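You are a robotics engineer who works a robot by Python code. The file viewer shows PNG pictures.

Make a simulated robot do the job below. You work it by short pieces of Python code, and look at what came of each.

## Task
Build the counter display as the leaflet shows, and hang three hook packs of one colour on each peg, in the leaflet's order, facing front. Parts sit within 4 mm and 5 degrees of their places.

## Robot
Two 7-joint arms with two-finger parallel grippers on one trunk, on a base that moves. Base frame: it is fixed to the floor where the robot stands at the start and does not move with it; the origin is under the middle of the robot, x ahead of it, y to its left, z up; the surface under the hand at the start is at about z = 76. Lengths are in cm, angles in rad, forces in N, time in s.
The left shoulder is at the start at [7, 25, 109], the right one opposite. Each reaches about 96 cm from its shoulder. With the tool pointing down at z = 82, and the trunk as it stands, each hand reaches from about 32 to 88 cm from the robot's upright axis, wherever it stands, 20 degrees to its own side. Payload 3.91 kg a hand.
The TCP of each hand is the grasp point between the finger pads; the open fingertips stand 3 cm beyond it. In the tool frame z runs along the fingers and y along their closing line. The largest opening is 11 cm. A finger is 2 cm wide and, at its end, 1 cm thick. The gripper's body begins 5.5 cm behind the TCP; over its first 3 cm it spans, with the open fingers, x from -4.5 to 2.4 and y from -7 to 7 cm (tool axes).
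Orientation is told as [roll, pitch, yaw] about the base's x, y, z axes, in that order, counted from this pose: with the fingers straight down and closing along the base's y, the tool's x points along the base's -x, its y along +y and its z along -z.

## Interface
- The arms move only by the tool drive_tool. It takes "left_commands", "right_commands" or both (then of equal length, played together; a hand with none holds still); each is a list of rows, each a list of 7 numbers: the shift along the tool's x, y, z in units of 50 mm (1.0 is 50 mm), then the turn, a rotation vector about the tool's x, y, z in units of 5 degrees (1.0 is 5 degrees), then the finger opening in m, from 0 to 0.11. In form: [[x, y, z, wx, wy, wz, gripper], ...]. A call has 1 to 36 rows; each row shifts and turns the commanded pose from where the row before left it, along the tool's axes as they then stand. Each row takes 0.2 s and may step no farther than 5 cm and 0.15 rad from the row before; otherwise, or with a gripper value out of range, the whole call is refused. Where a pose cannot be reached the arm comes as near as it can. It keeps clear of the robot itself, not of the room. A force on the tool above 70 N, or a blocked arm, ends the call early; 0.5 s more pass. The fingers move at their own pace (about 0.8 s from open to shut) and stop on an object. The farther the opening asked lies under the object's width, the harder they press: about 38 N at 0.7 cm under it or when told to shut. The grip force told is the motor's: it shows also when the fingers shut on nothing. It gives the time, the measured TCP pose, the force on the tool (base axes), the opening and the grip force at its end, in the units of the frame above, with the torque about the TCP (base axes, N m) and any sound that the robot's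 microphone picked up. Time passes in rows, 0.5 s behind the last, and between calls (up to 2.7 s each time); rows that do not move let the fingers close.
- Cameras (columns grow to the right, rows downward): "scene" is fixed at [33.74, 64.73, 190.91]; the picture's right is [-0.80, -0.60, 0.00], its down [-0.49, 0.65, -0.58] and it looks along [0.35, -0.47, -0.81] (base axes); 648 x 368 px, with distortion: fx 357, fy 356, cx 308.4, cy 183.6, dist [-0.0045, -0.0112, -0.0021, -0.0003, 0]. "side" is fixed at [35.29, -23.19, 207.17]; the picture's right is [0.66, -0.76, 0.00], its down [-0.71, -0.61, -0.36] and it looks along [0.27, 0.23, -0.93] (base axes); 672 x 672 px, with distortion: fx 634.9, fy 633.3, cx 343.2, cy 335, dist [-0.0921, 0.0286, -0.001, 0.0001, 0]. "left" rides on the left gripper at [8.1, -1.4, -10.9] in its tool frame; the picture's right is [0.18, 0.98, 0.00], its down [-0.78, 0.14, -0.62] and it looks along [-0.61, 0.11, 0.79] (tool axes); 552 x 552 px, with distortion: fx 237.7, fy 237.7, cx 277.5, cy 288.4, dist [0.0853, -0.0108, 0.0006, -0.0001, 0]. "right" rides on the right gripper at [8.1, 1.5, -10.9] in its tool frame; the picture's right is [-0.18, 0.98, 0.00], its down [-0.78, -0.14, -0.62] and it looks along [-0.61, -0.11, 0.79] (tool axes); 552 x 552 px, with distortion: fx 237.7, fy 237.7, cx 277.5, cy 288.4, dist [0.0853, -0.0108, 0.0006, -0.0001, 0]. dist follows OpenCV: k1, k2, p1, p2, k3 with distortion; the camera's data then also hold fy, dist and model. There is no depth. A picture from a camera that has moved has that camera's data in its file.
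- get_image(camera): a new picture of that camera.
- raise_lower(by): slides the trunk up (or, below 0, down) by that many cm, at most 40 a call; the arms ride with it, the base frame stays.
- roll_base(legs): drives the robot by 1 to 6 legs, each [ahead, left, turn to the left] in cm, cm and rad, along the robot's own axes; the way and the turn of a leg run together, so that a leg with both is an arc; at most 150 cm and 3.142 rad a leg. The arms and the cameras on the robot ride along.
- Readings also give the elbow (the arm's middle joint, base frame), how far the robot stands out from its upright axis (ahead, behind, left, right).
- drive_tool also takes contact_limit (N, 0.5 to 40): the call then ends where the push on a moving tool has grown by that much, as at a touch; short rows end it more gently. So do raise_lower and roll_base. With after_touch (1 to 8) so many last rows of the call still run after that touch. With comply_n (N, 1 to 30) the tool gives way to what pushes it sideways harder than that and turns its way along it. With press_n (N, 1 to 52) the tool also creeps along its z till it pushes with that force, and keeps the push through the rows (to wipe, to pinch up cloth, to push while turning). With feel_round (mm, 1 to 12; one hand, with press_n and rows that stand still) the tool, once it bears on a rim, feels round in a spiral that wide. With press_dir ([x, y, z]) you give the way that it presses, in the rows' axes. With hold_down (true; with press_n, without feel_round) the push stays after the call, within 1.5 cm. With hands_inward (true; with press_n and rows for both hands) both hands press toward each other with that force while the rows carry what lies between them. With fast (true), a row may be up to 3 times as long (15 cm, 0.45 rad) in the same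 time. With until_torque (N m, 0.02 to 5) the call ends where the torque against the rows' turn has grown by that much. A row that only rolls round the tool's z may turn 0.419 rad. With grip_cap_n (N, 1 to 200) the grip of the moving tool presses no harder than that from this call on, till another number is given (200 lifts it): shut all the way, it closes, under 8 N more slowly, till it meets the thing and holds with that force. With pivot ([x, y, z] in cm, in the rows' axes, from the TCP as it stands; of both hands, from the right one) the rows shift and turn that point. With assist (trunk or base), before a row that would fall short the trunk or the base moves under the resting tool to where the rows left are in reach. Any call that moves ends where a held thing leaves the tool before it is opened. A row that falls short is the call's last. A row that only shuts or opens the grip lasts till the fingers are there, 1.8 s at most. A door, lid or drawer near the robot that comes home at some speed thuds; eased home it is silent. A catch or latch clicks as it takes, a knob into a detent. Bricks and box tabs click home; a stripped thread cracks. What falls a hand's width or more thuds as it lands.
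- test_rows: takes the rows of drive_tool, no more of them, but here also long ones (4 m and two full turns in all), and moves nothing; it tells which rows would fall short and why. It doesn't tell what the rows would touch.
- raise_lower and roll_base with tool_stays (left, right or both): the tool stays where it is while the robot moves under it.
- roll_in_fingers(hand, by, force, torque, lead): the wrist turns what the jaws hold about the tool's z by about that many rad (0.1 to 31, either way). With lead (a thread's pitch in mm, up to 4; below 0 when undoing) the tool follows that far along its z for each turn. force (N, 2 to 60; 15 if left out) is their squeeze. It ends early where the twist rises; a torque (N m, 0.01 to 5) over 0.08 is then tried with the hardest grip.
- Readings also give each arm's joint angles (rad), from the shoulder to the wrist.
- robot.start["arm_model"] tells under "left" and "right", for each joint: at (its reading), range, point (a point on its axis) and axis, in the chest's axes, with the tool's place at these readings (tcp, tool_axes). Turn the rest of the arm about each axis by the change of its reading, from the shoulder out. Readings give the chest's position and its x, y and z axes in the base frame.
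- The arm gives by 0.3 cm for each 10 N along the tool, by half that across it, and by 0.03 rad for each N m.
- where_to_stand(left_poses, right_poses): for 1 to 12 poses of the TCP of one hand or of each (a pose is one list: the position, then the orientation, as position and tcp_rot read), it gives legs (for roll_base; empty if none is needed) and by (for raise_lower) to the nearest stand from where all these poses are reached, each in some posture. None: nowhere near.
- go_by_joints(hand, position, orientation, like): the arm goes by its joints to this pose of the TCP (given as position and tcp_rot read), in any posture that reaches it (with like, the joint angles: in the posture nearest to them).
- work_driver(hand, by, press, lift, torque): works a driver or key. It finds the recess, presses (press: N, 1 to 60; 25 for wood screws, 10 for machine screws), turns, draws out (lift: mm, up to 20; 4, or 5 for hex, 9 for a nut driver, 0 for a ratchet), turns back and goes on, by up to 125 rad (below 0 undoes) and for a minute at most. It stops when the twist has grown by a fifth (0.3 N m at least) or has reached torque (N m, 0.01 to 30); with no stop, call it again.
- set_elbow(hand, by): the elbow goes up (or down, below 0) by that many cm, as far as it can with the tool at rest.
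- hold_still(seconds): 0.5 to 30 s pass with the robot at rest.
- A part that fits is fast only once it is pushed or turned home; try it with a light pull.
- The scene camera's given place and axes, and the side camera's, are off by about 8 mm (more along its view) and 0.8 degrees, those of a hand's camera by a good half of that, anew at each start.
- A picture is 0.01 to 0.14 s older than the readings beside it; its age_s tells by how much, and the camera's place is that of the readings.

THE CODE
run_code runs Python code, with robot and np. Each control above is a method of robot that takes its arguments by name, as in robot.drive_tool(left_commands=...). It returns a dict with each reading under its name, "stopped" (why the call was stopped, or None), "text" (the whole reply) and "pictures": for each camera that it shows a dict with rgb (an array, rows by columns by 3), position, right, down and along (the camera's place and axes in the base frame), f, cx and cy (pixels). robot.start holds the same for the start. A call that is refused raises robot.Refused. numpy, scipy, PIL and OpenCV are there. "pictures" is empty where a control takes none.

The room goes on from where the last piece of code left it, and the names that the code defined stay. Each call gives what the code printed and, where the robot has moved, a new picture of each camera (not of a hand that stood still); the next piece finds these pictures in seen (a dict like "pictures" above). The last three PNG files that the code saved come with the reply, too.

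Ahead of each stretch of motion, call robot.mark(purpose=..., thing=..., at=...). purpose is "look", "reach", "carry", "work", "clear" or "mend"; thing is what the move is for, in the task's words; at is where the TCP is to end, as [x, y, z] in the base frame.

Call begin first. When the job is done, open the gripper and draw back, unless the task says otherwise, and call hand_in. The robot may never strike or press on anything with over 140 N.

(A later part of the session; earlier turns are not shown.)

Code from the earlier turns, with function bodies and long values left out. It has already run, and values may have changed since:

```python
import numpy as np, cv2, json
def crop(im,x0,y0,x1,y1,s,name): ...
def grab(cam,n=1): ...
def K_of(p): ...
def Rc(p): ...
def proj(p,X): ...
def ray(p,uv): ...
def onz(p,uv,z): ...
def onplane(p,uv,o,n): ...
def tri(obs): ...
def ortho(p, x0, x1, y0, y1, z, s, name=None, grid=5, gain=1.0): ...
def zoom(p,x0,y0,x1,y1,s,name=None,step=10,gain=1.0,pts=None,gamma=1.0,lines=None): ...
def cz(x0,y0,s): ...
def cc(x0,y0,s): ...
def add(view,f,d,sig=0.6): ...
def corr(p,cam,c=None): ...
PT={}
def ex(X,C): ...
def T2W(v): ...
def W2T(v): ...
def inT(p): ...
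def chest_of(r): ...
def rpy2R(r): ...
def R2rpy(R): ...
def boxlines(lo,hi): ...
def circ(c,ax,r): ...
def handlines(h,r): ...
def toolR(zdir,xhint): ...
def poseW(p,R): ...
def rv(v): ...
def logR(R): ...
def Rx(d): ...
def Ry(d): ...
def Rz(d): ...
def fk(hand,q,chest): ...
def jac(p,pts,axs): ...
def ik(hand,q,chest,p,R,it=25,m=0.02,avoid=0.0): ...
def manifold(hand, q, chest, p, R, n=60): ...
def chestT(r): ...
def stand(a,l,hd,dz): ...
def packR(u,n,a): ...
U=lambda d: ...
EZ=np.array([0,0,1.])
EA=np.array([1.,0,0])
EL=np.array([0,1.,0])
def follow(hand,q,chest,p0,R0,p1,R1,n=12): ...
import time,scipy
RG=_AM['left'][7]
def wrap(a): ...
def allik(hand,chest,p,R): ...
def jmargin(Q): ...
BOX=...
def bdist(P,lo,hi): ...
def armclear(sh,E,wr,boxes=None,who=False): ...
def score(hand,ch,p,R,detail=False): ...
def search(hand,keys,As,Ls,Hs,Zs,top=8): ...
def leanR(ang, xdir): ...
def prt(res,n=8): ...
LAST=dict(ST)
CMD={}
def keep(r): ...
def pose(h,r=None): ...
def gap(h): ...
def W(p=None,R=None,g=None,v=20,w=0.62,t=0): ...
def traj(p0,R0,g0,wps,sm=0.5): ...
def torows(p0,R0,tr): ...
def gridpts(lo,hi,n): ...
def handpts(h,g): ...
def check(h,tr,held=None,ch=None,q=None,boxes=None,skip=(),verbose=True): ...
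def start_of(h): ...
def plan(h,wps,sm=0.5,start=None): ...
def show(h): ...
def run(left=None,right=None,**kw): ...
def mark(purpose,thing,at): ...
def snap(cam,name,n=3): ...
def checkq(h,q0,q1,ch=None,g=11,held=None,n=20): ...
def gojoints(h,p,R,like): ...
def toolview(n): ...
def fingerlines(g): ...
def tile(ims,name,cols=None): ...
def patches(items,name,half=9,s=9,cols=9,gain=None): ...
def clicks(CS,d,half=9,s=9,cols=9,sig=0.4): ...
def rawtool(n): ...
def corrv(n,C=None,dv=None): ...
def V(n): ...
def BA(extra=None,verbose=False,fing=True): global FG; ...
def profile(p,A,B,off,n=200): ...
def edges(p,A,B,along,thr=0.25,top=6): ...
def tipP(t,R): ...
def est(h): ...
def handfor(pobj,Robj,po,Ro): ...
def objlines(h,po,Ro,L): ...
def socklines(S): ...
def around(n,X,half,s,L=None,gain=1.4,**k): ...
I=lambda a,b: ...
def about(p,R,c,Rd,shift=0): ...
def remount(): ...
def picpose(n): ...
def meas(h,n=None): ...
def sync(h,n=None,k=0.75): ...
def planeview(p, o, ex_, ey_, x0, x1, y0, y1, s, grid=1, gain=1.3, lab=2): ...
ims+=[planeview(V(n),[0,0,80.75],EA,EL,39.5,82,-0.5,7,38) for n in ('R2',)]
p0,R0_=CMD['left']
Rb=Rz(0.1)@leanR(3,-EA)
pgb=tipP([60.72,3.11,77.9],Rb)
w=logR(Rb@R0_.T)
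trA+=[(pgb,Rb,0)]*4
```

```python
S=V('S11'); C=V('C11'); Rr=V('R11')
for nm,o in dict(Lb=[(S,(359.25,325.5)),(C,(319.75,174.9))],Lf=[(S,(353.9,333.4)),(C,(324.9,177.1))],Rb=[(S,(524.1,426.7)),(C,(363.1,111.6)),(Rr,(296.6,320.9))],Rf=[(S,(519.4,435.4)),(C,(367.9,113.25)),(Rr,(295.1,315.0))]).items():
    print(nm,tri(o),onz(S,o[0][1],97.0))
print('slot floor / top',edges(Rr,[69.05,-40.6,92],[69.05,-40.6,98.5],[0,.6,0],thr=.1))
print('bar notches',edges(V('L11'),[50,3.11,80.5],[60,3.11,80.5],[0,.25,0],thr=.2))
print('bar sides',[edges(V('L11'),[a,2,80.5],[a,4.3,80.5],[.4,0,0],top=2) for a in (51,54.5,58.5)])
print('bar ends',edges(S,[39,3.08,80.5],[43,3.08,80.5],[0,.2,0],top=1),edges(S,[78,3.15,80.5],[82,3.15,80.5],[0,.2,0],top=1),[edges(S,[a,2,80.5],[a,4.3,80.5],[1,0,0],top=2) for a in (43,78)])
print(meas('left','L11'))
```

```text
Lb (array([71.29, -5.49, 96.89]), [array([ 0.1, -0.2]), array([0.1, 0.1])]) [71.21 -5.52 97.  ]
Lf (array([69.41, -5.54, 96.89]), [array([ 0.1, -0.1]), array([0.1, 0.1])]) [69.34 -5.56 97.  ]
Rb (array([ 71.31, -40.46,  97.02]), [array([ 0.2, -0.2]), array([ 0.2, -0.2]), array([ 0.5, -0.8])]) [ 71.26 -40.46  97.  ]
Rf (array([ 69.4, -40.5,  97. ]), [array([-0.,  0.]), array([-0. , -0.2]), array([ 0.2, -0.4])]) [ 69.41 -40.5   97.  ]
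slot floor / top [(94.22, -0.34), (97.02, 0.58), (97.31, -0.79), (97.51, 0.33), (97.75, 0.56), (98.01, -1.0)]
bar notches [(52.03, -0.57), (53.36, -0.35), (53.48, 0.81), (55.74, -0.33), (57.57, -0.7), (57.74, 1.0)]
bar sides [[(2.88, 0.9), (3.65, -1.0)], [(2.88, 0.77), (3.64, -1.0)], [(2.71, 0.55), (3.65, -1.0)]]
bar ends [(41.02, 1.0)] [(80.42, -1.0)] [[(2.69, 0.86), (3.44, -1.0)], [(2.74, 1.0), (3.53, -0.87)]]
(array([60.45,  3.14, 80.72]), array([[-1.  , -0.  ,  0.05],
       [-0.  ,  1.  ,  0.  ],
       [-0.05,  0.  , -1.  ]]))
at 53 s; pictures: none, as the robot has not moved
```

```python
sync('left','L11'); pe,Re=CMD['left']
# bar frame: origin top centre, x along the bar (far end), z up
Ro=Re.T@Rz(0.1); po=Re.T@(np.array([60.7,pe[1],80.5])-pe)
BARL=boxlines([-19.63,-.4,-3.2],[19.63,.4,0])+boxlines([18.6,-.4,-4],[19.63,.4,-3.2])+boxlines([-19.63,-.4,-4],[-18.6,.4,-3.2])
HELD=gridpts([-19.6,-.4,-4],[19.6,.4,0],(41,2,2))@Ro.T+po
pP,RP=handfor([70.34,-23.0,102.0],Rz(-90),po,Ro)
del BOX['bar']; BOX['holder']=([46.3,.5,76],[75,5,78.9])
tr=plan('left',[W(pe+[0,0,3.5],v=10),W(pe+[-2,0,15]),W([59,0,103.3],Rz(-14)@Re),W([65,-16,104],Rz(-65)@Re),W(pP+[0,0,1],RP),W(pP,RP,v=6)])
check('left',tr,HELD)
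print(robot.test_rows(left_commands=torows(pe,Re,tr))['text'])
```

```text
left rows 21 ikerr 0.01 jm 0.02 q [ 1.29  0.02 -1.34  1.21  1.22 -1.62 -0.05] elbow [ 67.  15. 118.] | near: ['fing/holder -1.0@0', 'held/holder -0.9@1', 'held/table 0.6@0', 'held/postR 1.0@20', 'held/postL 1.0@20', 'fing/table 1.8@0', 'body/box5 2.8@0']
every row is in reach
at 53 s; pictures: scene, side
```

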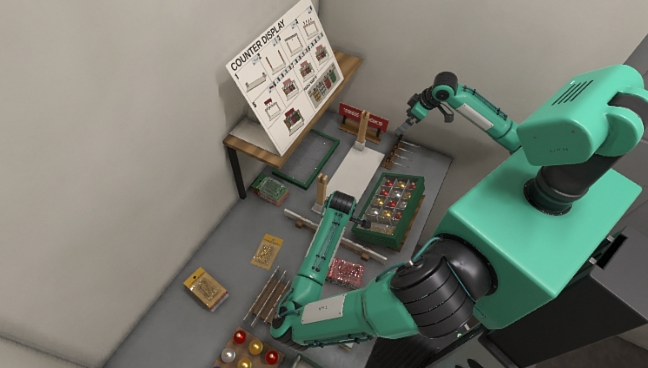

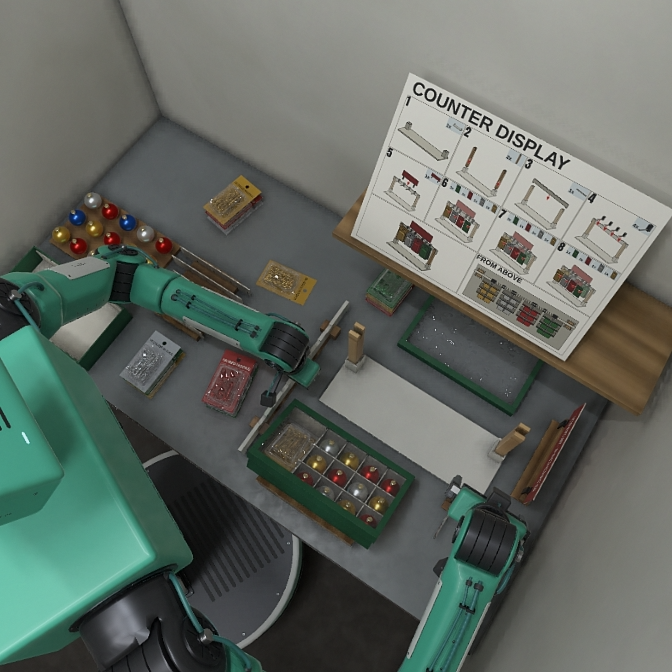

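```python
mark('carry','crossbar',pP)
r=run(left=tr)
snap('left','L12'); snap('right','R12'); snap('side','S12',8); snap('scene','C12',6); sync('left','L12')
L=objlines('left',po,Ro,BARL)
A=[70.3,-5.5,99]; B=[70.3,-40.5,99]
tile([around('S12',A,20,11),around('S12',B,20,11),around('R12',B,27.5,8),around('S12',A,20,11,L),around('S12',B,20,11,L),around('R12',B,27.5,8,L)],'a.png',3)
```

```text
left p [ 70.54 -22.79 102.17] z [ 0.   -0.05 -1.  ] x [-0.    1.   -0.05] gap 0.75 gf 37.8 F [ 0.52  0.14 -2.1 ] Tq [ 0.03 -0.    0.02] 
   q [ 1.34  0.04 -1.42  1.24  1.3  -1.57 -0.01] elbow [ 67.6   15.76 119.91] chest z 128.95 | off cmd [ 0.2  -0.01 -0.06] [-0.12 -0.05  0.15] deg
t 57.6 stopped: None ["left joints allow a turn about the tool's z of: [2.967, -3.142]"]
at 58 s; pictures: scene, left, side, a.png
```

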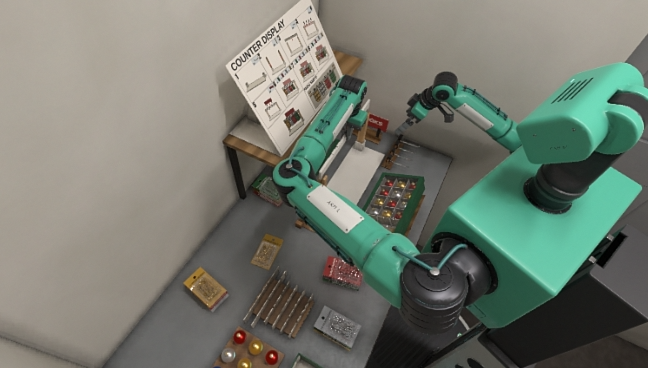

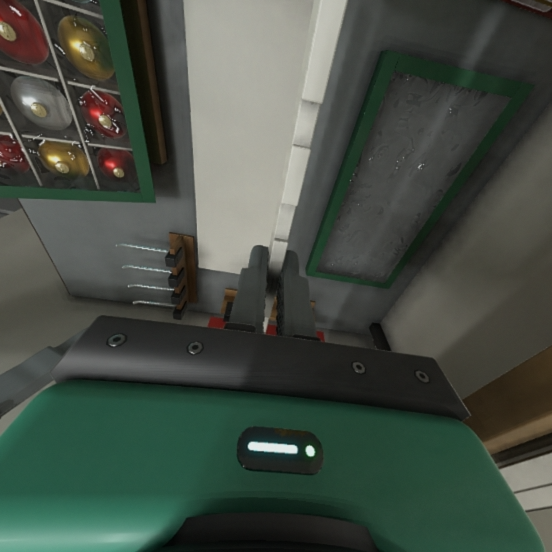

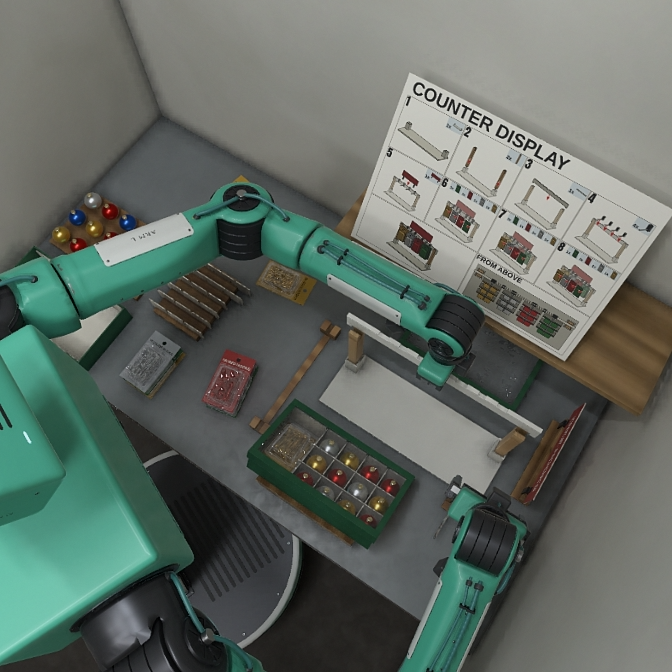

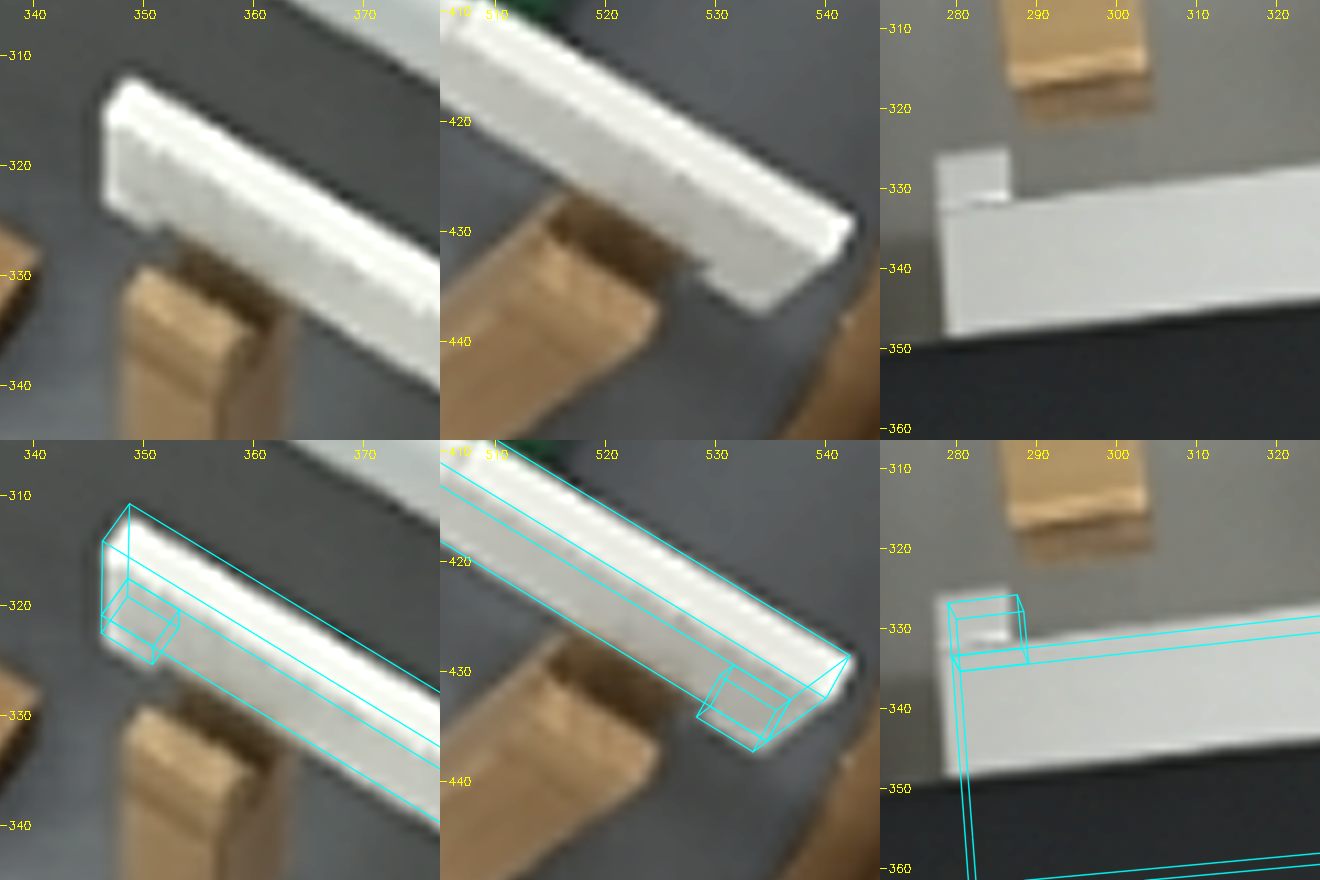

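```python
S=V('S12'); Rr=V('R12')
print('back top edge',[edges(S,[70,l,102],[72,l,102],[0,1.5,0],top=1) for l in (-6,-40.3)])
print('front bottom edge',[edges(S,[68.9,l,98.8],[70.5,l,98.8],[0,.8,0],top=2) for l in (-9,-36.5)])
print('ends',edges(S,[70.4,-5,102],[70.4,-2,102],[.2,0,0],top=1),edges(S,[70.4,-44,102],[70.4,-41,102],[.2,0,0],top=1))
print('R: tab',edges(Rr,[70,-43.5,98.4],[70,-40.5,98.4],[0,0,.15],top=2),'post',edges(Rr,[69.05,-42.5,96],[69.05,-38.5,96],[0,0,.4],top=2))
print('R: bar bottom z',[edges(Rr,[70,l,97.8],[70,l,99.8],[0,.4,0],top=1) for l in (-40,-37.5)],'post top',edges(Rr,[69.05,-40.5,96],[69.05,-40.5,97.2],[0,.5,0],top=1))
print(CMD['left'][0]-pP,np.degrees(logR(CMD['left'][1]@RP.T)))
```

```text
back top edge [[(70.67, -1.0)], [(70.89, -1.0)]]
front bottom edge [[(69.91, 1.0), (69.94, 0.94)], [(70.08, 0.98), (70.12, 1.0)]]
ends [(-3.5, -1.0)] [(-42.72, 1.0)]
R: tab [(-42.76, 0.82), (-41.71, -1.0)] post [(-41.51, 1.0), (-39.54, -0.82)]
R: bar bottom z [[(98.71, 1.0)], [(98.68, 1.0)]] post top [(97.0, 1.0)]
[ 0.1   0.04 -0.02] [-0.05 -0.02  0.15]
at 58 s; pictures: none, as the robot has not moved
```

```python
p1,R1_=about(*CMD['left'],[70.4,-23.1,100],Rz(-0.29),np.array([-0.05,0.09,0]))
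mark('carry','crossbar',p1-[0,0,4.6])
tr=plan('left',[W(p1-[0,0,0.4],R1_,t=0.4),W(p1-[0,0,5.2],v=2.5)],sm=0.3)
r=run(left=tr,contact_limit=7)
snap('left','L13'); snap('right','R13'); snap('side','S13',6); print('went down',p1[2]-meas('left','L13')[0][2])
A=[70.3,-5.5,96]; B=[70.3,-40.5,96]
tile([around('S13',A,20,11),around('S13',B,20,11),around('R13',B,27.5,8)],'a.png',3)
```

```text
left p [ 70.38 -22.89  97.96] z [-0.   -0.05 -1.  ] x [ 0.01  1.   -0.05] gap 0.75 gf 37.9 F [-0.24  0.53 -2.4 ] Tq [-0.06  0.01 -0.05] 
   q [ 1.29  0.03 -1.46  1.2   1.28 -1.51 -0.04] elbow [ 67.13  15.3  118.16] chest z 128.89 
t 60.8 stopped: stopped in row 14 (left hand): the force on the tool changed by as much as was asked; the commanded pose now lies on the row's line, as far along as the tool got ["left joints allow a turn about the tool's z of: [2.967, -3.142]", "stopped in row 14 (left hand): the force on the tool changed by as much as was asked; the commanded pose now lies on the row's line, as far along as the tool got"]
went down 4.266618485776959
at 61 s; pictures: scene, left, side, a.png
```

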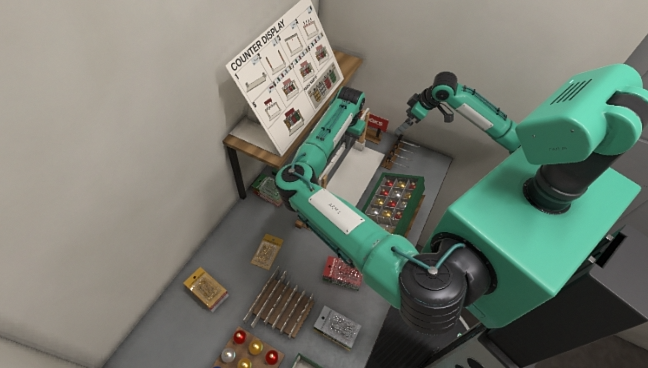

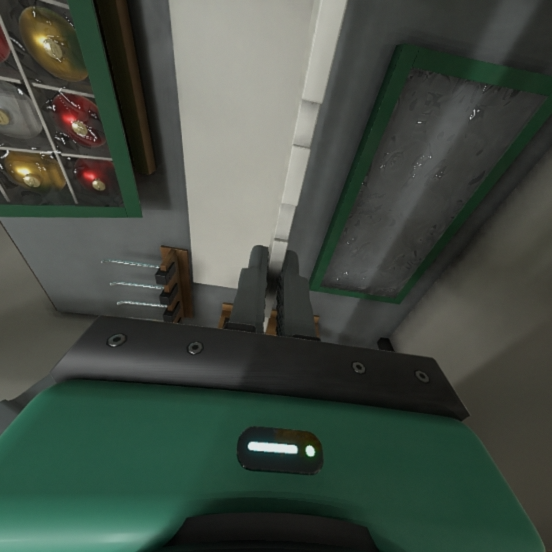

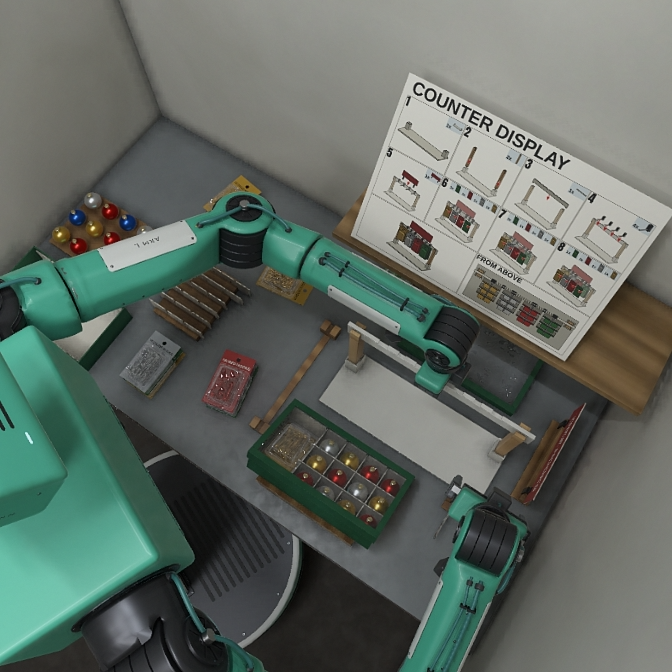

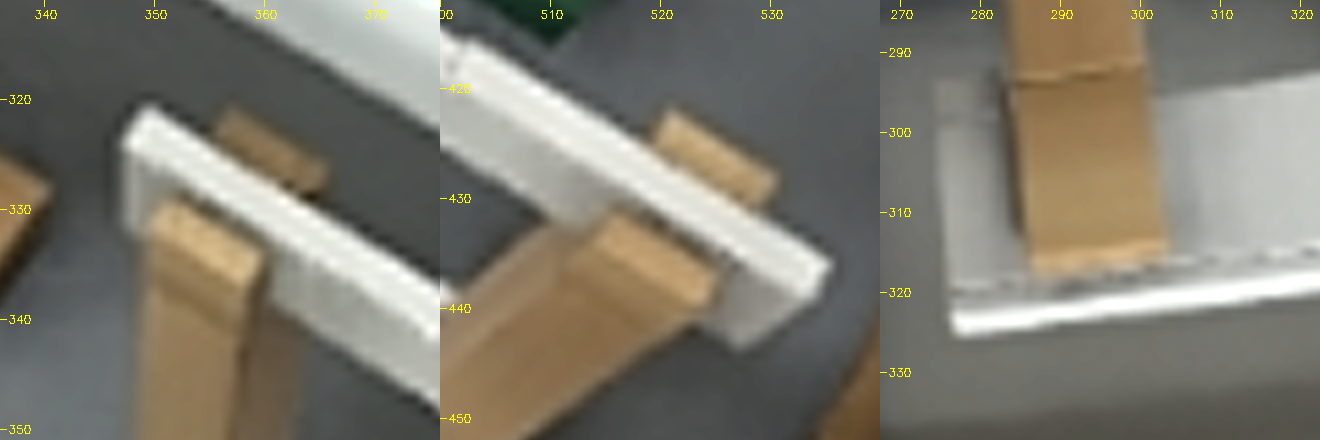

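```python
S=V('S13')
print('back top edge',[edges(S,[70.3,l,97.7],[71.1,l,97.7],[0,1,0],top=1) for l in (-8.5,-37.8)],'ends',edges(S,[70.3,-4.2,97.7],[70.3,-2,97.7],[.2,0,0],top=1),edges(S,[70.3,-44,97.7],[70.3,-41.8,97.7],[.2,0,0],top=1))
zoom(V('R3'),80,0,320,170,6.5,'a.png',gain=2.0,gamma=0.75,step=20)
tile([zoom(V('L5'),0,0,190,170,4.2,gain=2.0,gamma=0.7,step=20),zoom(V('L13'),90,235,210,335,7,gain=1.8,gamma=0.8,step=20)],'b.png')
```

```text
back top edge [[(70.78, -1.0)], [(70.7, -1.0)]] ends [(-3.59, -1.0)] [(-42.85, 1.0)]
at 61 s; pictures: a.png, b.png
```

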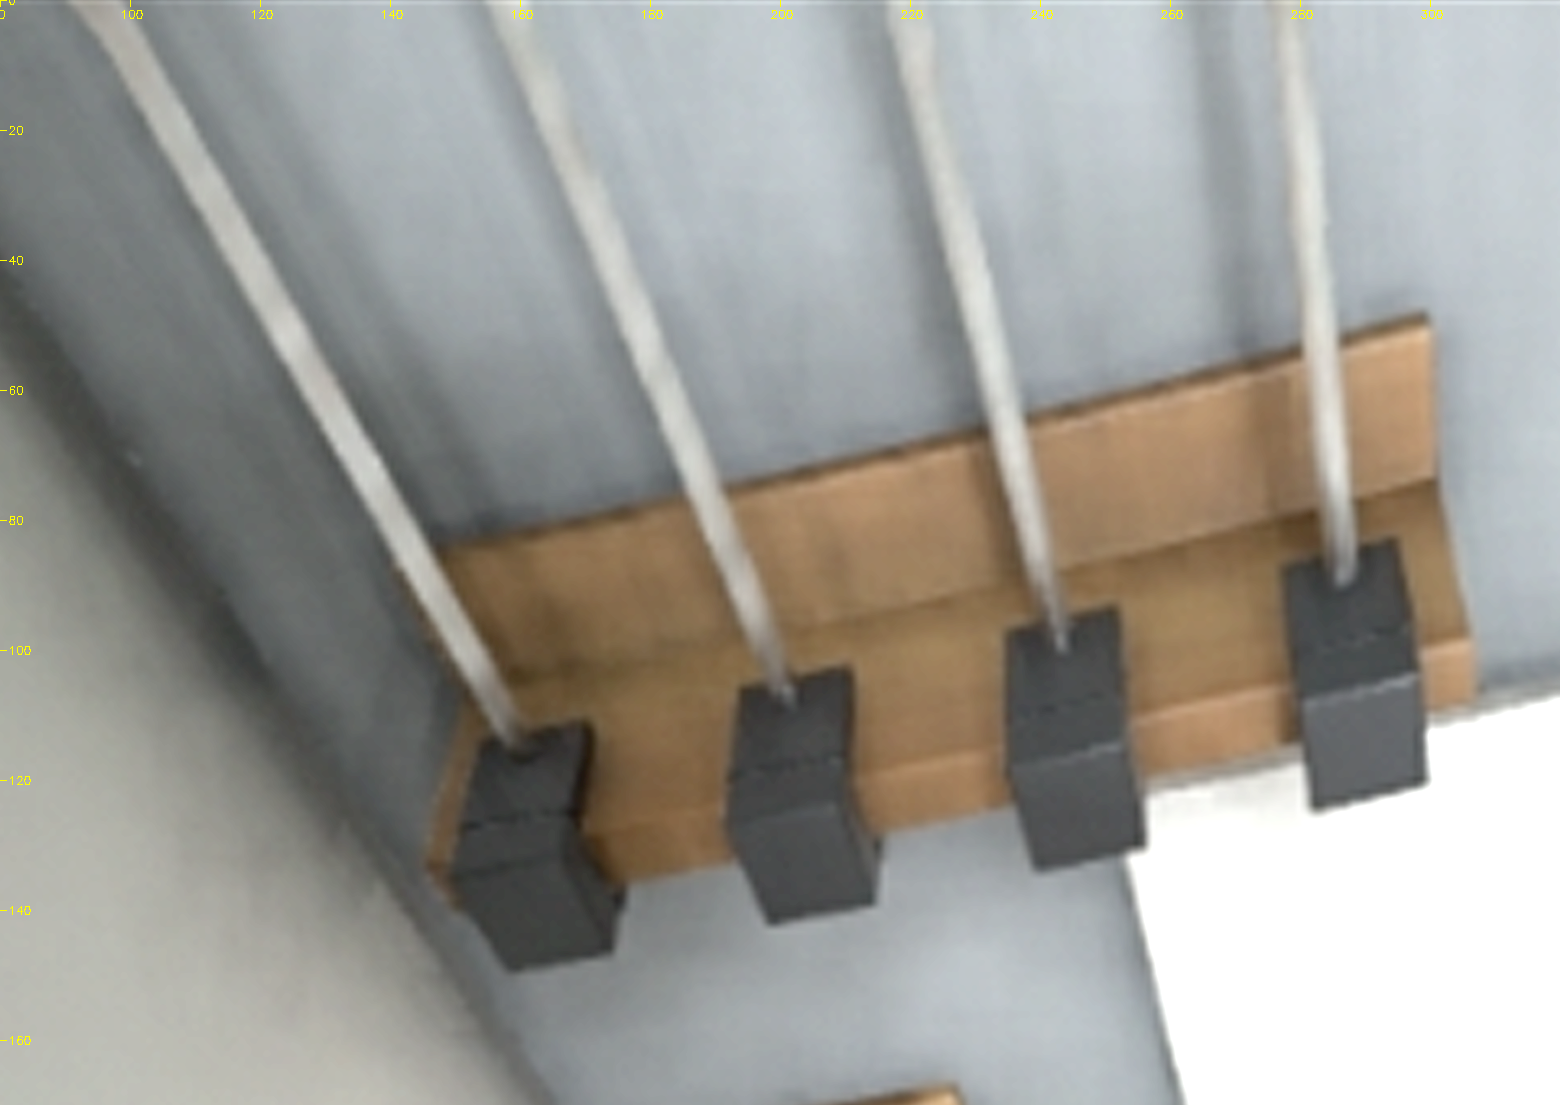

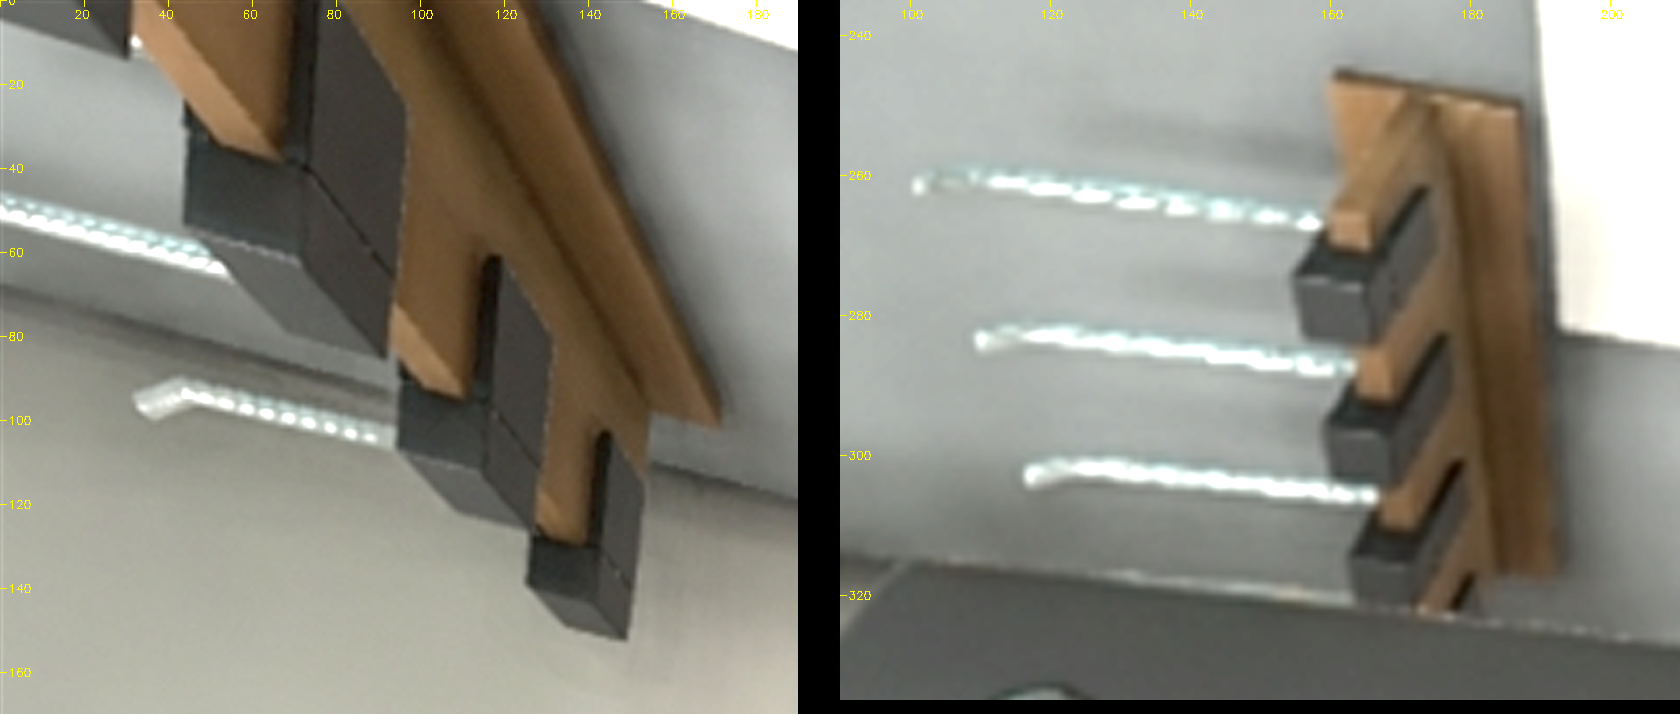

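```python
add('R3',cz(80,0,6.5),dict(g1_fl=(1420,674),g1_fr=(1299,700),g1_bl=(1428,784),g1_br=(1311,812),g2_fl=(1128,742),g2_fr=(1012,767),g2_bl=(1146,847),g2_br=(1035,872),g3_fl=(838,805),g3_fr=(726,828),g3_bl=(876,903),g3_br=(769,926),g4_fl=(562,862),g4_fr=(452,886),g4_bl=(612,952),g4_br=(511,973)),0.4)
add('L5',cz(0,0,4.2),dict(g2_fl=(184,224),g2_bl=(300,262),g2_br=(387,360),g3_fl=(397,447),g3_bl=(482,470),g4_fl=(526,582),g4_bl=(597,598),g4_br=(627,641),g4_tip=(140,404)),0.6)
add('L13',cz(90-120,235,7),dict(g1_fl=(1291,274),g1_bl=(1364,284),g1_br=(1372,342),g1_fr=(1303,334),g2_fl=(1322,428),g2_bl=(1388,435),g3_fl=(1348,553),g3_bl=(1409,561),g1_tip=(916,185),g2_tip=(978,341),g3_tip=(1028,478)),0.5)
add('R0',cz(80,240,10),dict(g4_tip=(100,320),g3_tip=(297,265),g2_tip=(492,210),g1_tip=(694,157)),0.7)
BA(ex)
for k in sorted(PT):
    if k[0]=='g' and k[1].isdigit() or k.startswith('hd'): print(k,W2T(PT[k]),end='; ')
f=cz(80,0,6.5); a0=W2T(PT['g1_fl'])[0]
print('\nplate bottom',onplane(V('R3'),f(1396,538),[a0,0,0],EA),'root',onplane(V('R3'),f(1345,578),[a0,0,0],EA),'seam',onplane(V('R3'),f(1350,644),[a0,0,0],EA))
f=cz(0,0,4.2); l4=W2T(PT['g4_fl'])[1]
print('back plate bottom',onplane(V('L5'),f(613,432),[0,l4,0],EL),'bend',onplane(V('L5'),f(185,390),[0,l4-.8,0],EL))
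l3=W2T(PT['g3_fl'])[1]; print('plate inner',onplane(V('L5'),f(484,256),[0,l3,0],EL),onplane(V('L5'),f(500,256),[0,l3,0],EL),onplane(V('L5'),f(472,398),[0,l3,0],EL),onplane(V('L5'),f(412,382),[0,l3,0],EL))
print('S0',[onz(V('S0'),cz(430,390,7)(*u),PT['g1_fl'][2]) for u in [(188,768),(320,856),(453,942),(588,1026)]])
print('wall',[edges(V(n),[a,-58,76.1],[a,-53.5,76.1],[1,0,0],top=2) for n,a in (('R3',52),('R3',62),('S0',70))])
```

```text
side [ 0.29 -0.59  0.5 ] [ 0.07 -0.13 -0.06]
scene [0.55 0.07 0.95] [-0.17 -1.09  0.22]
left [ 0.48 -0.09 -0.16] [-0.01  0.25  0.68]
right [ 0.61 -0.54  0.61] [-0.1  -0.08  0.34]
finger [0.96 2.85 0.05 0.01]
S0 rms 0.32 [] [0. 0. 0. 0. 0. 0.]
L0 rms 0.36 [('sl_fl', [0.4, -1.1])] [ 0.01  0.03  0.04  0.02 -0.02 -0.02]
R0 rms 0.44 [('sr_fl', [-1.3, 0.4])] [-0.02 -0.03 -0.   -0.   -0.01  0.02]
C0 rms 0.41 [('p1_bn', [0.6, 1.4])] [0. 0. 0. 0. 0. 0.]
L3 rms 0.22 [] [ 0.01 -0.01  0.01 -0.01 -0.   -0.  ]
L2 rms 0.22 [] [ 0.01  0.03  0.02  0.03  0.01 -0.01]
R3 rms 0.18 [] [-0.09 -0.05  0.02 -0.02  0.03  0.01]
R2 rms 0.19 [] [ 0.01 -0.02  0.01 -0.02  0.01 -0.  ]
L1 rms 0.12 [] [-0.   -0.05 -0.02 -0.05  0.    0.  ]
L5 rms 0.20 [] [ 0.01 -0.08 -0.06 -0.02  0.   -0.  ]
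R5 rms 0.15 [] [ 0.09  0.03 -0.01  0.01 -0.03 -0.02]
S5 rms 0.30 [] [0. 0. 0. 0. 0. 0.]
L4 rms 0.07 [] [ 0.01 -0.03 -0.05 -0.01 -0.   -0.01]
L9 rms 0.16 [] [-0.01  0.04  0.04  0.01  0.    0.  ]
S9 rms 0.30 [] [0. 0. 0. 0. 0. 0.]
L13 rms 0.24 [] [-0.    0.17 -0.01  0.07  0.01  0.03]
fingers [-0.3 -0.6 -0.5  0.2  1.  -0.5 -0.1 -0.  -0.4  0.2  0.  -1.4 -0.  -0.1  0.1  0.  -0.3  0.3 -0.4  0.6  0.8  0.4  0.1  0.  -0.1  0.  -0.4  0.1 -0.1 -0.   0.2
 -0.1  0.4 -0.1]
g1_bl [ 57.3  -37.38  82.22]; g1_br [ 57.31 -39.08  82.21]; g1_fl [ 55.95 -37.39  82.21]; g1_fr [ 55.94 -39.06  82.16]; g1_tip [ 48.15 -38.26  80.27]; g2_bl [ 57.3  -41.6   82.25]; g2_br [ 57.32 -43.29  82.23]; g2_fl [ 55.97 -41.55  82.23]; g2_tip [ 48.12 -42.54  80.16]; g3_bl [ 57.32 -45.77  82.2 ]; g3_fl [ 55.98 -45.76  82.19]; g3_tip [ 48.16 -46.75  80.2 ]; g4_bl [ 57.35 -50.01  82.11]; g4_br [ 57.32 -51.6   82.24]; g4_fl [ 55.99 -49.93  82.2 ]; g4_tip [ 48.04 -50.87  80.18]; hd_f [ 84.78 -49.15  89.25]; hd_n [ 62.85 -49.26  89.26]; 
plate bottom [ 55.95 -37.39  78.82] root [ 55.95 -38.19  79.51] seam [ 55.95 -38.26  81.13]
back plate bottom [ 57.43 -49.93  78.7 ] bend [ 48.92 -50.73  79.72]
plate inner [ 57.12 -45.76  78.76] [ 57.37 -45.76  78.69] [ 57.08 -45.76  81.07] [ 56.14 -45.76  81.08]
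S0 [array([ 56.47, -38.13,  82.21]), array([ 56.4 , -42.39,  82.21]), array([ 56.39, -46.62,  82.21]), array([ 56.46, -50.83,  82.21])]
wall [[(-56.29, -1.0), (-55.43, 0.84)], [(-56.03, -1.0), (-55.38, 0.91)], [(-56.2, -0.75), (-55.45, 1.0)]]
at 61 s; pictures: none, as the robot has not moved
```

```python
BOX['right']=([-60,-80,0],[120,-55.7,250]); BOX['xbar']=([69.9,-42.8,93.4],[70.8,-3.4,97.5]); BOX['hdr']=([62.7,-49.6,76],[85,-48.8,89.4])
PEGL=[-38.2,-42.42,-46.63,-50.82]; BC=-23.1; NOTCH=[BC+12,BC+4,BC-4,BC-12]
def simseq(h,ch,q,start,seq,g=3,verbose=True):
    p,R=start; out=[]
    for name,wps in seq:
        tr=traj(p,R,g,wps); 
        if verbose: print('%8s'%name,end=' ')
        q=check(h,tr,ch=ch,q=q,verbose=verbose,skip=('xbar','hdr','table')); p,R=tr[-1][:2]
    return q
def pegseq(Rg,Rhd,Rhd2,order=(0,1,2,3)):
    seq=[]
    for i,j in enumerate(order):
        if i in(1,2): continue
        a=tipP([56.64,PEGL[i],80.5],Rg); b=tipP([70.33,NOTCH[j],96.4],Rg)
        seq+=[('pick%d'%i,[W([60,PEGL[i]+2,100],Rg),W(a+[0,0,5],Rg),W(a)]),('put%d'%i,[W(a+[0,0,5]),W([60,PEGL[i]+4,103]),W(b+[0,0,5]),W(b)])]
    a=tipP([73.8,-49.2,86.8],Rhd); b=tipP([70.33,BC,103.5],Rhd2)
    seq+=[('hdr',[W([68,-44,103],Rhd),W([68,-49,97],Rhd),W(a,Rhd)]),('hdr2',[W(a+[0,0,4]),W([62,-48,105]),W([62,-35,112],Rhd2),W(b+[0,0,4]),W(b)])]
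    return seq
print('right, here'); simseq('right',chestT(LAST),LAST['right_joint angles'],pose('right'),pegseq(leanR(20,EL),leanR(20,-EA),leanR(20,-EL)))
print('right, moved'); simseq('right',stand(20,18,-15,22),LAST['right_joint angles'],fk('right',np.array(LAST['right_joint angles']),stand(20,18,-15,22))[:2],pegseq(leanR(20,EL),leanR(20,-EA),leanR(20,-EL)))
ch2=stand(15,-7,-35,28)
print('left at pack stand'); simseq('left',ch2,LAST['left_joint angles'],fk('left',np.array(LAST['left_joint angles']),ch2)[:2],pegseq(leanR(20,EL),leanR(20,-EA),leanR(20,-EL)))
```

```text
right, here
   pick0 right rows 20 ikerr 0.01 jm 0.02 q [ 0.68  0.69 -1.08  1.7   0.6  -1.67  2.04] elbow [ 23. -46. 104.] | near: ['arm/right 1.7@13']
    put0 right rows 16 ikerr 0.02 jm 0.02 q [ 1.25  0.11 -1.46  1.46  1.03 -1.89  2.48] elbow [ 47. -33. 116.] | near: ['arm/right 0.9@6', 'fing/postL 2.9@15']
   pick3 right rows 17 ikerr 0.01 jm 0.13 q [ 1.08  0.88 -1.58  1.52  0.91 -1.31  2.01] elbow [ 24. -52. 116.] | near: ['arm/right -4.6@11']
    put3 right rows 13 ikerr 0.00 jm 0.26 q [ 1.33  0.52 -1.51  1.47  1.07 -1.68  2.14] elbow [ 38. -46. 120.] | near: ['arm/right -4.7@4']
     hdr right rows 20 ikerr 0.00 jm 0.33 q [ 1.23  0.72 -1.56  1.17  1.37 -0.93  0.11] elbow [ 31. -50. 118.] | near: ['arm/right -4.6@14', 'fing/postR 0.7@4', 'body/right 1.6@19', 'body/postR 2.5@17']
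    hdr2 right rows 25 ikerr 0.00 jm 0.51 q [ 1.44  0.57 -1.49  1.49  1.76 -1.4  -1.07] elbow [ 37. -48. 124.] | near: ['arm/right -6.4@6', 'body/right 1.6@0', 'body/postR 2.6@0']
right, moved
   pick0 right rows 21 ikerr 0.00 jm 0.02 q [ 0.2   0.78 -0.48  1.74  0.44 -1.62  1.76] elbow [ 20. -37. 103.] | near: []
    put0 right rows 16 ikerr 0.01 jm 0.02 q [ 1.13  0.48 -1.38  1.75  0.97 -1.9   2.49] elbow [ 47. -33. 116.] | near: ['fing/postL 2.9@15']
   pick3 right rows 17 ikerr 0.01 jm 0.11 q [ 0.9   1.14 -1.47  1.5   0.93 -1.13  1.9 ] elbow [ 25. -46. 120.] | near: ['arm/right 1.9@11']
    put3 right rows 13 ikerr 0.00 jm 0.31 q [ 1.18  0.87 -1.38  1.62  1.01 -1.64  2.05] elbow [ 37. -43. 121.] | near: ['arm/right 1.8@5']
     hdr right rows 20 ikerr 0.00 jm 0.38 q [ 1.08  0.99 -1.43  1.17  1.46 -0.87 -0.09] elbow [ 32. -45. 120.] | near: ['fing/postR 0.7@4', 'body/right 1.6@19', 'arm/right 1.9@13', 'body/postR 2.5@17']
    hdr2 right rows 25 ikerr 0.00 jm 0.47 q [ 1.29  0.93 -1.36  1.63  1.73 -1.43 -1.17] elbow [ 36. -44. 124.] | near: ['arm/right 1.3@10', 'body/right 1.6@0', 'body/postR 2.6@0']
left at pack stand
   pick0 left rows 11 ikerr 0.01 jm 0.45 q [ 0.86  0.37 -1.58  1.53  0.78 -0.96  0.35] elbow [ 66.   3. 112.] | near: ['body/right 0.6@0', 'arm/right 2.3@0']
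    put0 left rows 16 ikerr 0.00 jm 0.39 q [ 0.97  1.19 -1.45  2.06  1.18 -0.94 -0.05] elbow [ 67.  32. 128.] | near: ['fing/postL 2.9@15']
   pick3 left rows 17 ikerr 0.00 jm 0.45 q [ 0.92  0.05 -1.55  1.1   0.91 -0.93  0.2 ] elbow [ 61.  -9. 113.] | near: []
    put3 left rows 13 ikerr 0.00 jm 0.46 q [ 1.07  0.59 -1.41  1.65  1.13 -1.13  0.09] elbow [ 71.   9. 121.] | near: []
     hdr left rows 20 ikerr 0.01 jm 0.32 q [ 1.01 -0.07 -1.33  0.75  0.63 -1.31  1.52] elbow [ 60. -14. 117.] | near: ['fing/postR 0.7@4', 'body/right 1.6@19', 'arm/right 2.3@19', 'body/postR 2.5@17']
    hdr2 left rows 25 ikerr 13.50 jm 0.02 q [ 1.02  0.52 -1.14  1.57  1.1  -1.99  2.98] elbow [ 70.   7. 119.] | near: ['cam/right 1.5@12', 'body/right 1.6@0', 'arm/right 2.3@0', 'body/postR 2.6@0']
at 61 s; pictures: none, as the robot has not moved
```

```python
def quick(h,ch,q,tr,B):
    jm=9;E=0;cl=99;who=None;jw=None
    for p,R,g in tr:
        q,e,pts=ik(h,q,ch,p,R,avoid=0.15,it=8); E=max(E,e)
        m=np.minimum(q-RG[:,0],RG[:,1]-q)
        if m.min()<jm: jm=m.min(); jw=m.argmin()+1
        d,wh=armclear(pts[1],pts[3],pts[5],B,True)
        if d[0]<cl: cl,who=d[0],wh[0]
    return q,E,jm,jw,cl,who
def midR(Ra,Rb_,t): return rv(t*logR(Rb_@Ra.T))@Ra
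Rg=leanR(20,EL); Rhd=packR(EA,EZ,-25); Rhd2=Rz(90)@Rhd; Rh=packR(EZ,-EA,20)
PK={'D':([90,17.4,77],packR(EL,EZ,20)),'C':([52,13.5,77],packR(U(12.5),EZ,20)),'B':([45.6,30,77],packR(EA,EZ,20)),'A':([85.6,40,77],packR(U(-9.3),EZ,8))}
def fullseq():
    seq=[]
    for i in (0,3):
        a=tipP([56.64,PEGL[i],80.5],Rg); b=tipP([70.33,NOTCH[i],96.4],Rg)
        seq+=[('pick%d'%i,[W([60,PEGL[i]+4,103],Rg),W(a)]),('put%d'%i,[W([58,PEGL[i]+2,103]),W(b+[0,0,5]),W(b)])]
    a=tipP([72.8,-49.2,86.8],Rhd); b=tipP([70.33,BC-1,103.5],Rhd2)
    seq+=[('hdr',[W([68,-48,103],Rhd),W(a,Rhd)]),('hdr2',[W([64,-49,106]),W([62,-33,112],Rhd2),W(b)])]
    RD=packR(EA,EZ,-25)
    seq+=[('D',[W([68,0,112],midR(Rhd2,RD,.5)),W([76,8,92],RD),W(tipP([89,-3,76.6],RD))]),('Ds',[W(tipP([90,16,76.6],Rz(90)@RD),Rz(90)@RD)])]
    for k,j in (('D',3),('C',2),('B',1),('A',0),('D',0),('A',3)):
        t,R=PK[k]; a=tipP(t,R); b=tipP([58,NOTCH[j],91],Rh)
        seq+=[('get'+k,[W(a+[-3,0,14],R),W(a)]),('hang%d'%j,[W(a+[-3,0,14]),W([53,0,97],midR(R,Rh,.7)),W(b,Rh),W(b+[10,0,0]),W(b),W([53,0,97])])]
    return seq
SEQ=fullseq(); TRS=[]; p,R=tipP([60,-25,104],Rg),Rg
for n,w_ in SEQ:
    for x in w_: x['v']=30; x['w']=1.0
    t=traj(p,R,3,w_,0.2); TRS.append((n,t)); p,R=t[-1][:2]
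BA_={k:BOX[k] for k in ['back','right','left','shelf','leg','leaf1','leaf2','box1','box2','box3','postL']}
def evalstand(st,verbose=False):
    ch=stand(*st); q=np.array([0.9,0.7,-1.45,1.8,1.1,-1.0,0.1]); q=ik('left',q,ch,tipP([60,-25,104],Rg),Rg,it=60)[0]; out=[]
    for n,t in TRS:
        q,E,jm,jw,cl,who=quick('left',ch,q,t,BA_); out.append((n,E,jm,jw,cl,who))
        if verbose: print('%6s e%.1f jm %.2f j%d cl %.1f %s'%out[-1],q)
        if E>3 and not verbose: break
    w=max(out,key=lambda o:o[1]); j=min(out,key=lambda o:o[2]); c=min(out,key=lambda o:o[4])
    return 'err %.1f %s | jm %.2f %s j%d | cl %.1f %s %s'%(w[1],w[0],j[2],j[0],j[3],c[4],c[0],c[5])
t0=time.time()
for st in [(15,-7,-35,28),(15,-7,-35,35),(15,-7,-45,30),(12,-5,-40,28),(18,-10,-35,32),(15,-12,-30,30),(12,-10,-35,28),(18,-5,-45,34),(15,0,-45,30),(15,-12,-40,30)]:
    print(st,evalstand(st))
print(time.time()-t0); evalstand((15,-7,-40,30),True)
```

```text
(15, -7, -35, 28) err 136.5 hang2 | jm 0.02 hdr2 j6 | cl -2.7 Ds shelf
(15, -7, -35, 35) err 49.9 getA | jm 0.02 getA j1 | cl -3.6 Ds shelf
(15, -7, -45, 30) err 80.8 getD | jm 0.02 getC j4 | cl -4.1 Ds shelf
(12, -5, -40, 28) err 135.8 hang3 | jm 0.02 hdr2 j6 | cl -2.7 Ds shelf
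(18, -10, -35, 32) err 202.0 getA | jm 0.02 hang3 j6 | cl -3.9 Ds shelf
(15, -12, -30, 30) err 148.8 getA | jm 0.02 hang2 j4 | cl -2.7 Ds shelf
(12, -10, -35, 28) err 81.9 getA | jm 0.02 hdr2 j6 | cl -2.4 Ds shelf
(18, -5, -45, 34) err 0.0 getB | jm 0.02 hang1 j1 | cl -5.1 Ds shelf
(15, 0, -45, 30) err 13.7 hang3 | jm 0.02 hang3 j3 | cl -3.9 Ds shelf
(15, -12, -40, 30) err 11.7 hang0 | jm 0.02 getC j4 | cl -3.8 Ds shelf
2.7858469486236572
 pick0 e0.0 jm 0.35 j4 cl 5.2 leaf1 [ 0.79  0.45 -1.54  1.54  0.72 -0.94  0.39]
  put0 e0.0 jm 0.35 j4 cl 4.9 leaf1 [ 0.86  1.3  -1.43  2.08  1.13 -0.85 -0.02]
 pick3 e0.0 jm 0.43 j4 cl 5.4 leaf2 [ 0.87  0.15 -1.51  1.14  0.86 -0.92  0.24]
  put3 e0.0 jm 0.58 j2 cl 5.0 leaf2 [ 1.    0.7  -1.37  1.69  1.08 -1.1   0.12]
   hdr e0.0 jm 0.44 j2 cl 2.3 right [ 1.17  0.04 -1.84  0.89  0.95 -1.19 -1.3 ]
  hdr2 e0.0 jm 0.03 j6 cl 2.3 right [ 1.28  0.6  -1.58  1.63  1.4  -1.85  0.18]
     D e0.0 jm 0.11 j4 cl -2.9 shelf [ 1.05  0.94 -2.04  1.38  0.62 -0.68 -1.25]
    Ds e0.0 jm 0.55 j3 cl -3.5 shelf [ 0.9   1.   -1.8   1.04  1.29 -1.04 -0.59]
  getD e0.0 jm 0.37 j5 cl 2.1 shelf [ 0.65  1.21 -1.61  0.96  2.49 -0.64 -1.75]
 hang3 e0.0 jm 0.02 j6 cl 5.2 box1 [-0.17  0.84 -1.24  2.26 -1.04 -1.94 -1.24]
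  getC e1.0 jm 0.02 j4 cl 11.7 box1 [ 0.3   1.34 -1.57  1.9   1.15 -0.55 -1.62]
 hang2 e1.2 jm 0.02 j4 cl 5.0 box1 [-0.11  0.85 -1.31  2.26 -1.01 -1.98 -1.21]
  getB e0.6 jm 0.02 j4 cl 12.0 box1 [-0.67  1.43 -0.87  1.83  1.1  -0.36 -2.  ]
 hang1 e2.0 jm 0.02 j4 cl 5.0 box1 [-0.1   0.86 -1.32  2.26 -1.01 -1.99 -1.21]
  getA e0.0 jm 0.02 j1 cl 6.8 back [-0.09  1.11 -0.36  0.72 -1.6   1.07 -0.23]
 hang0 e0.0 jm 0.02 j1 cl 5.0 box1 [-0.87  0.21 -0.34  2.26 -1.4  -1.07 -1.55]
  getD e0.0 jm 0.16 j4 cl 5.4 back [ 0.12  0.53  0.64  0.96  0.69 -1.45 -1.73]
 hang0 e0.0 jm 0.08 j4 cl 5.0 box1 [-0.82  0.34 -0.43  2.26 -1.36 -1.21 -1.52]
  getA e94.0 jm 0.02 j7 cl 0.2 back [-0.44  1.04  1.58  1.35  1.26 -1.51 -2.98]
 hang3 e118.1 jm 0.02 j7 cl 3.4 back [-1.13  2.55  0.47  2.49 -2.69 -1.99 -2.98]
at 61 s; pictures: none, as the robot has not moved
```

```python
def coarse(p,R,wps):
    for x in wps: x['v']=30; x['w']=1.0
    return traj(p,R,3,wps,0.2)
def packtree(hub,Rhub,Rh):
    T=[]
    for k,(t,R) in PK.items():
        a=tipP(t,R); T.append(('get'+k,coarse(hub,Rhub,[W(a+[-3,0,13],R),W(a)])))
    for j in (0,3):
        b=tipP([59,NOTCH[j],91],Rh); T.append(('hang%d'%j,coarse(hub,Rhub,[W([b[0],-7,b[2]+2],Rh),W(b),W(b+[9,0,0])])))
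    return T
def pegtree(hub):
    T=[]
    for i in (0,3):
        a=tipP([56.64,PEGL[i],80.5],Rg); b=tipP([70.33,NOTCH[i],96.4],Rg)
        T+=[('pick%d'%i,coarse(hub,Rg,[W(a)])),('put%d'%i,coarse(hub,Rg,[W(b+[0,0,5]),W(b)]))]
    a=tipP([72.8,-49.2,86.8],Rhd); b=tipP([70.33,BC-1,103.5],Rhd2)
    T+=[('hdr',coarse(hub,Rg,[W([68,-48,103],Rhd),W(a,Rhd),W([64,-49,106]),W([62,-33,112],Rhd2),W(b)]))]
    return T
def evaltree(st,T,hub,Rhub,verbose=False,step=3):
    ch=stand(*st); Q,E,sh=allik('left',ch,hub,Rhub); best=(-9,)
    Q=Q[(jmargin(Q)>0.25)&(Q[:,1]<1.57)&(Q[:,5]<0)]
    for q0 in Q[::step]:
        out=[]
        for n,t in T:
            q,E,jm,jw,cl,who=quick('left',ch,q0,t,BA_); out.append((min(jm,cl/5)-E,n,jw,round(jm,2),round(cl,1),who,q))
            if out[-1][0]<best[0]: break
        w=min(out,key=lambda o:o[0])
        if w[0]>best[0]: best=(w[0],w[1:6],q0,out)
    if verbose:
        for o in best[3]: print('  ',o[1:])
    return best[:3]
hub=np.array([60,8,97.]); Rhub=midR(packR(EA,EZ,20),Rh,0.55); TP=packtree(hub,Rhub,Rh)
t0=time.time(); res=[]
for a in (0,6,12):
  for l in (-12,-6,0,6):
    for hd in (-50,-40,-30):
      for dz in (16,24,32):
        ch=stand(a,l,hd,dz)
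        if min(score('left',ch,*t[-1][:2]) for n,t in TP)<0.25: continue
        b=evaltree((a,l,hd,dz),TP,hub,Rhub)
        res.append((round(b[0],2),(a,l,hd,dz),b[1:]))
res.sort(key=lambda r:-r[0]); print(time.time()-t0)
hub2=np.array([60,-33,104.]); TG=pegtree(hub2)
for r in res[:12]: print(r[0],r[1],r[2][0],r[2][1],'| pegs',evaltree(r[1],TG,hub2,Rg)[:2])
```

```text
2.3877577781677246
Traceback (most recent call last):
  File "code45", line 45, in <module>
    for r in res[:12]: print(r[0],r[1],r[2][0],r[2][1],'| pegs',evaltree(r[1],TG,hub2,Rg)[:2])
                                       ~~~~^^^
IndexError: tuple index out of range
at 61 s; pictures: none, as the robot has not moved
```

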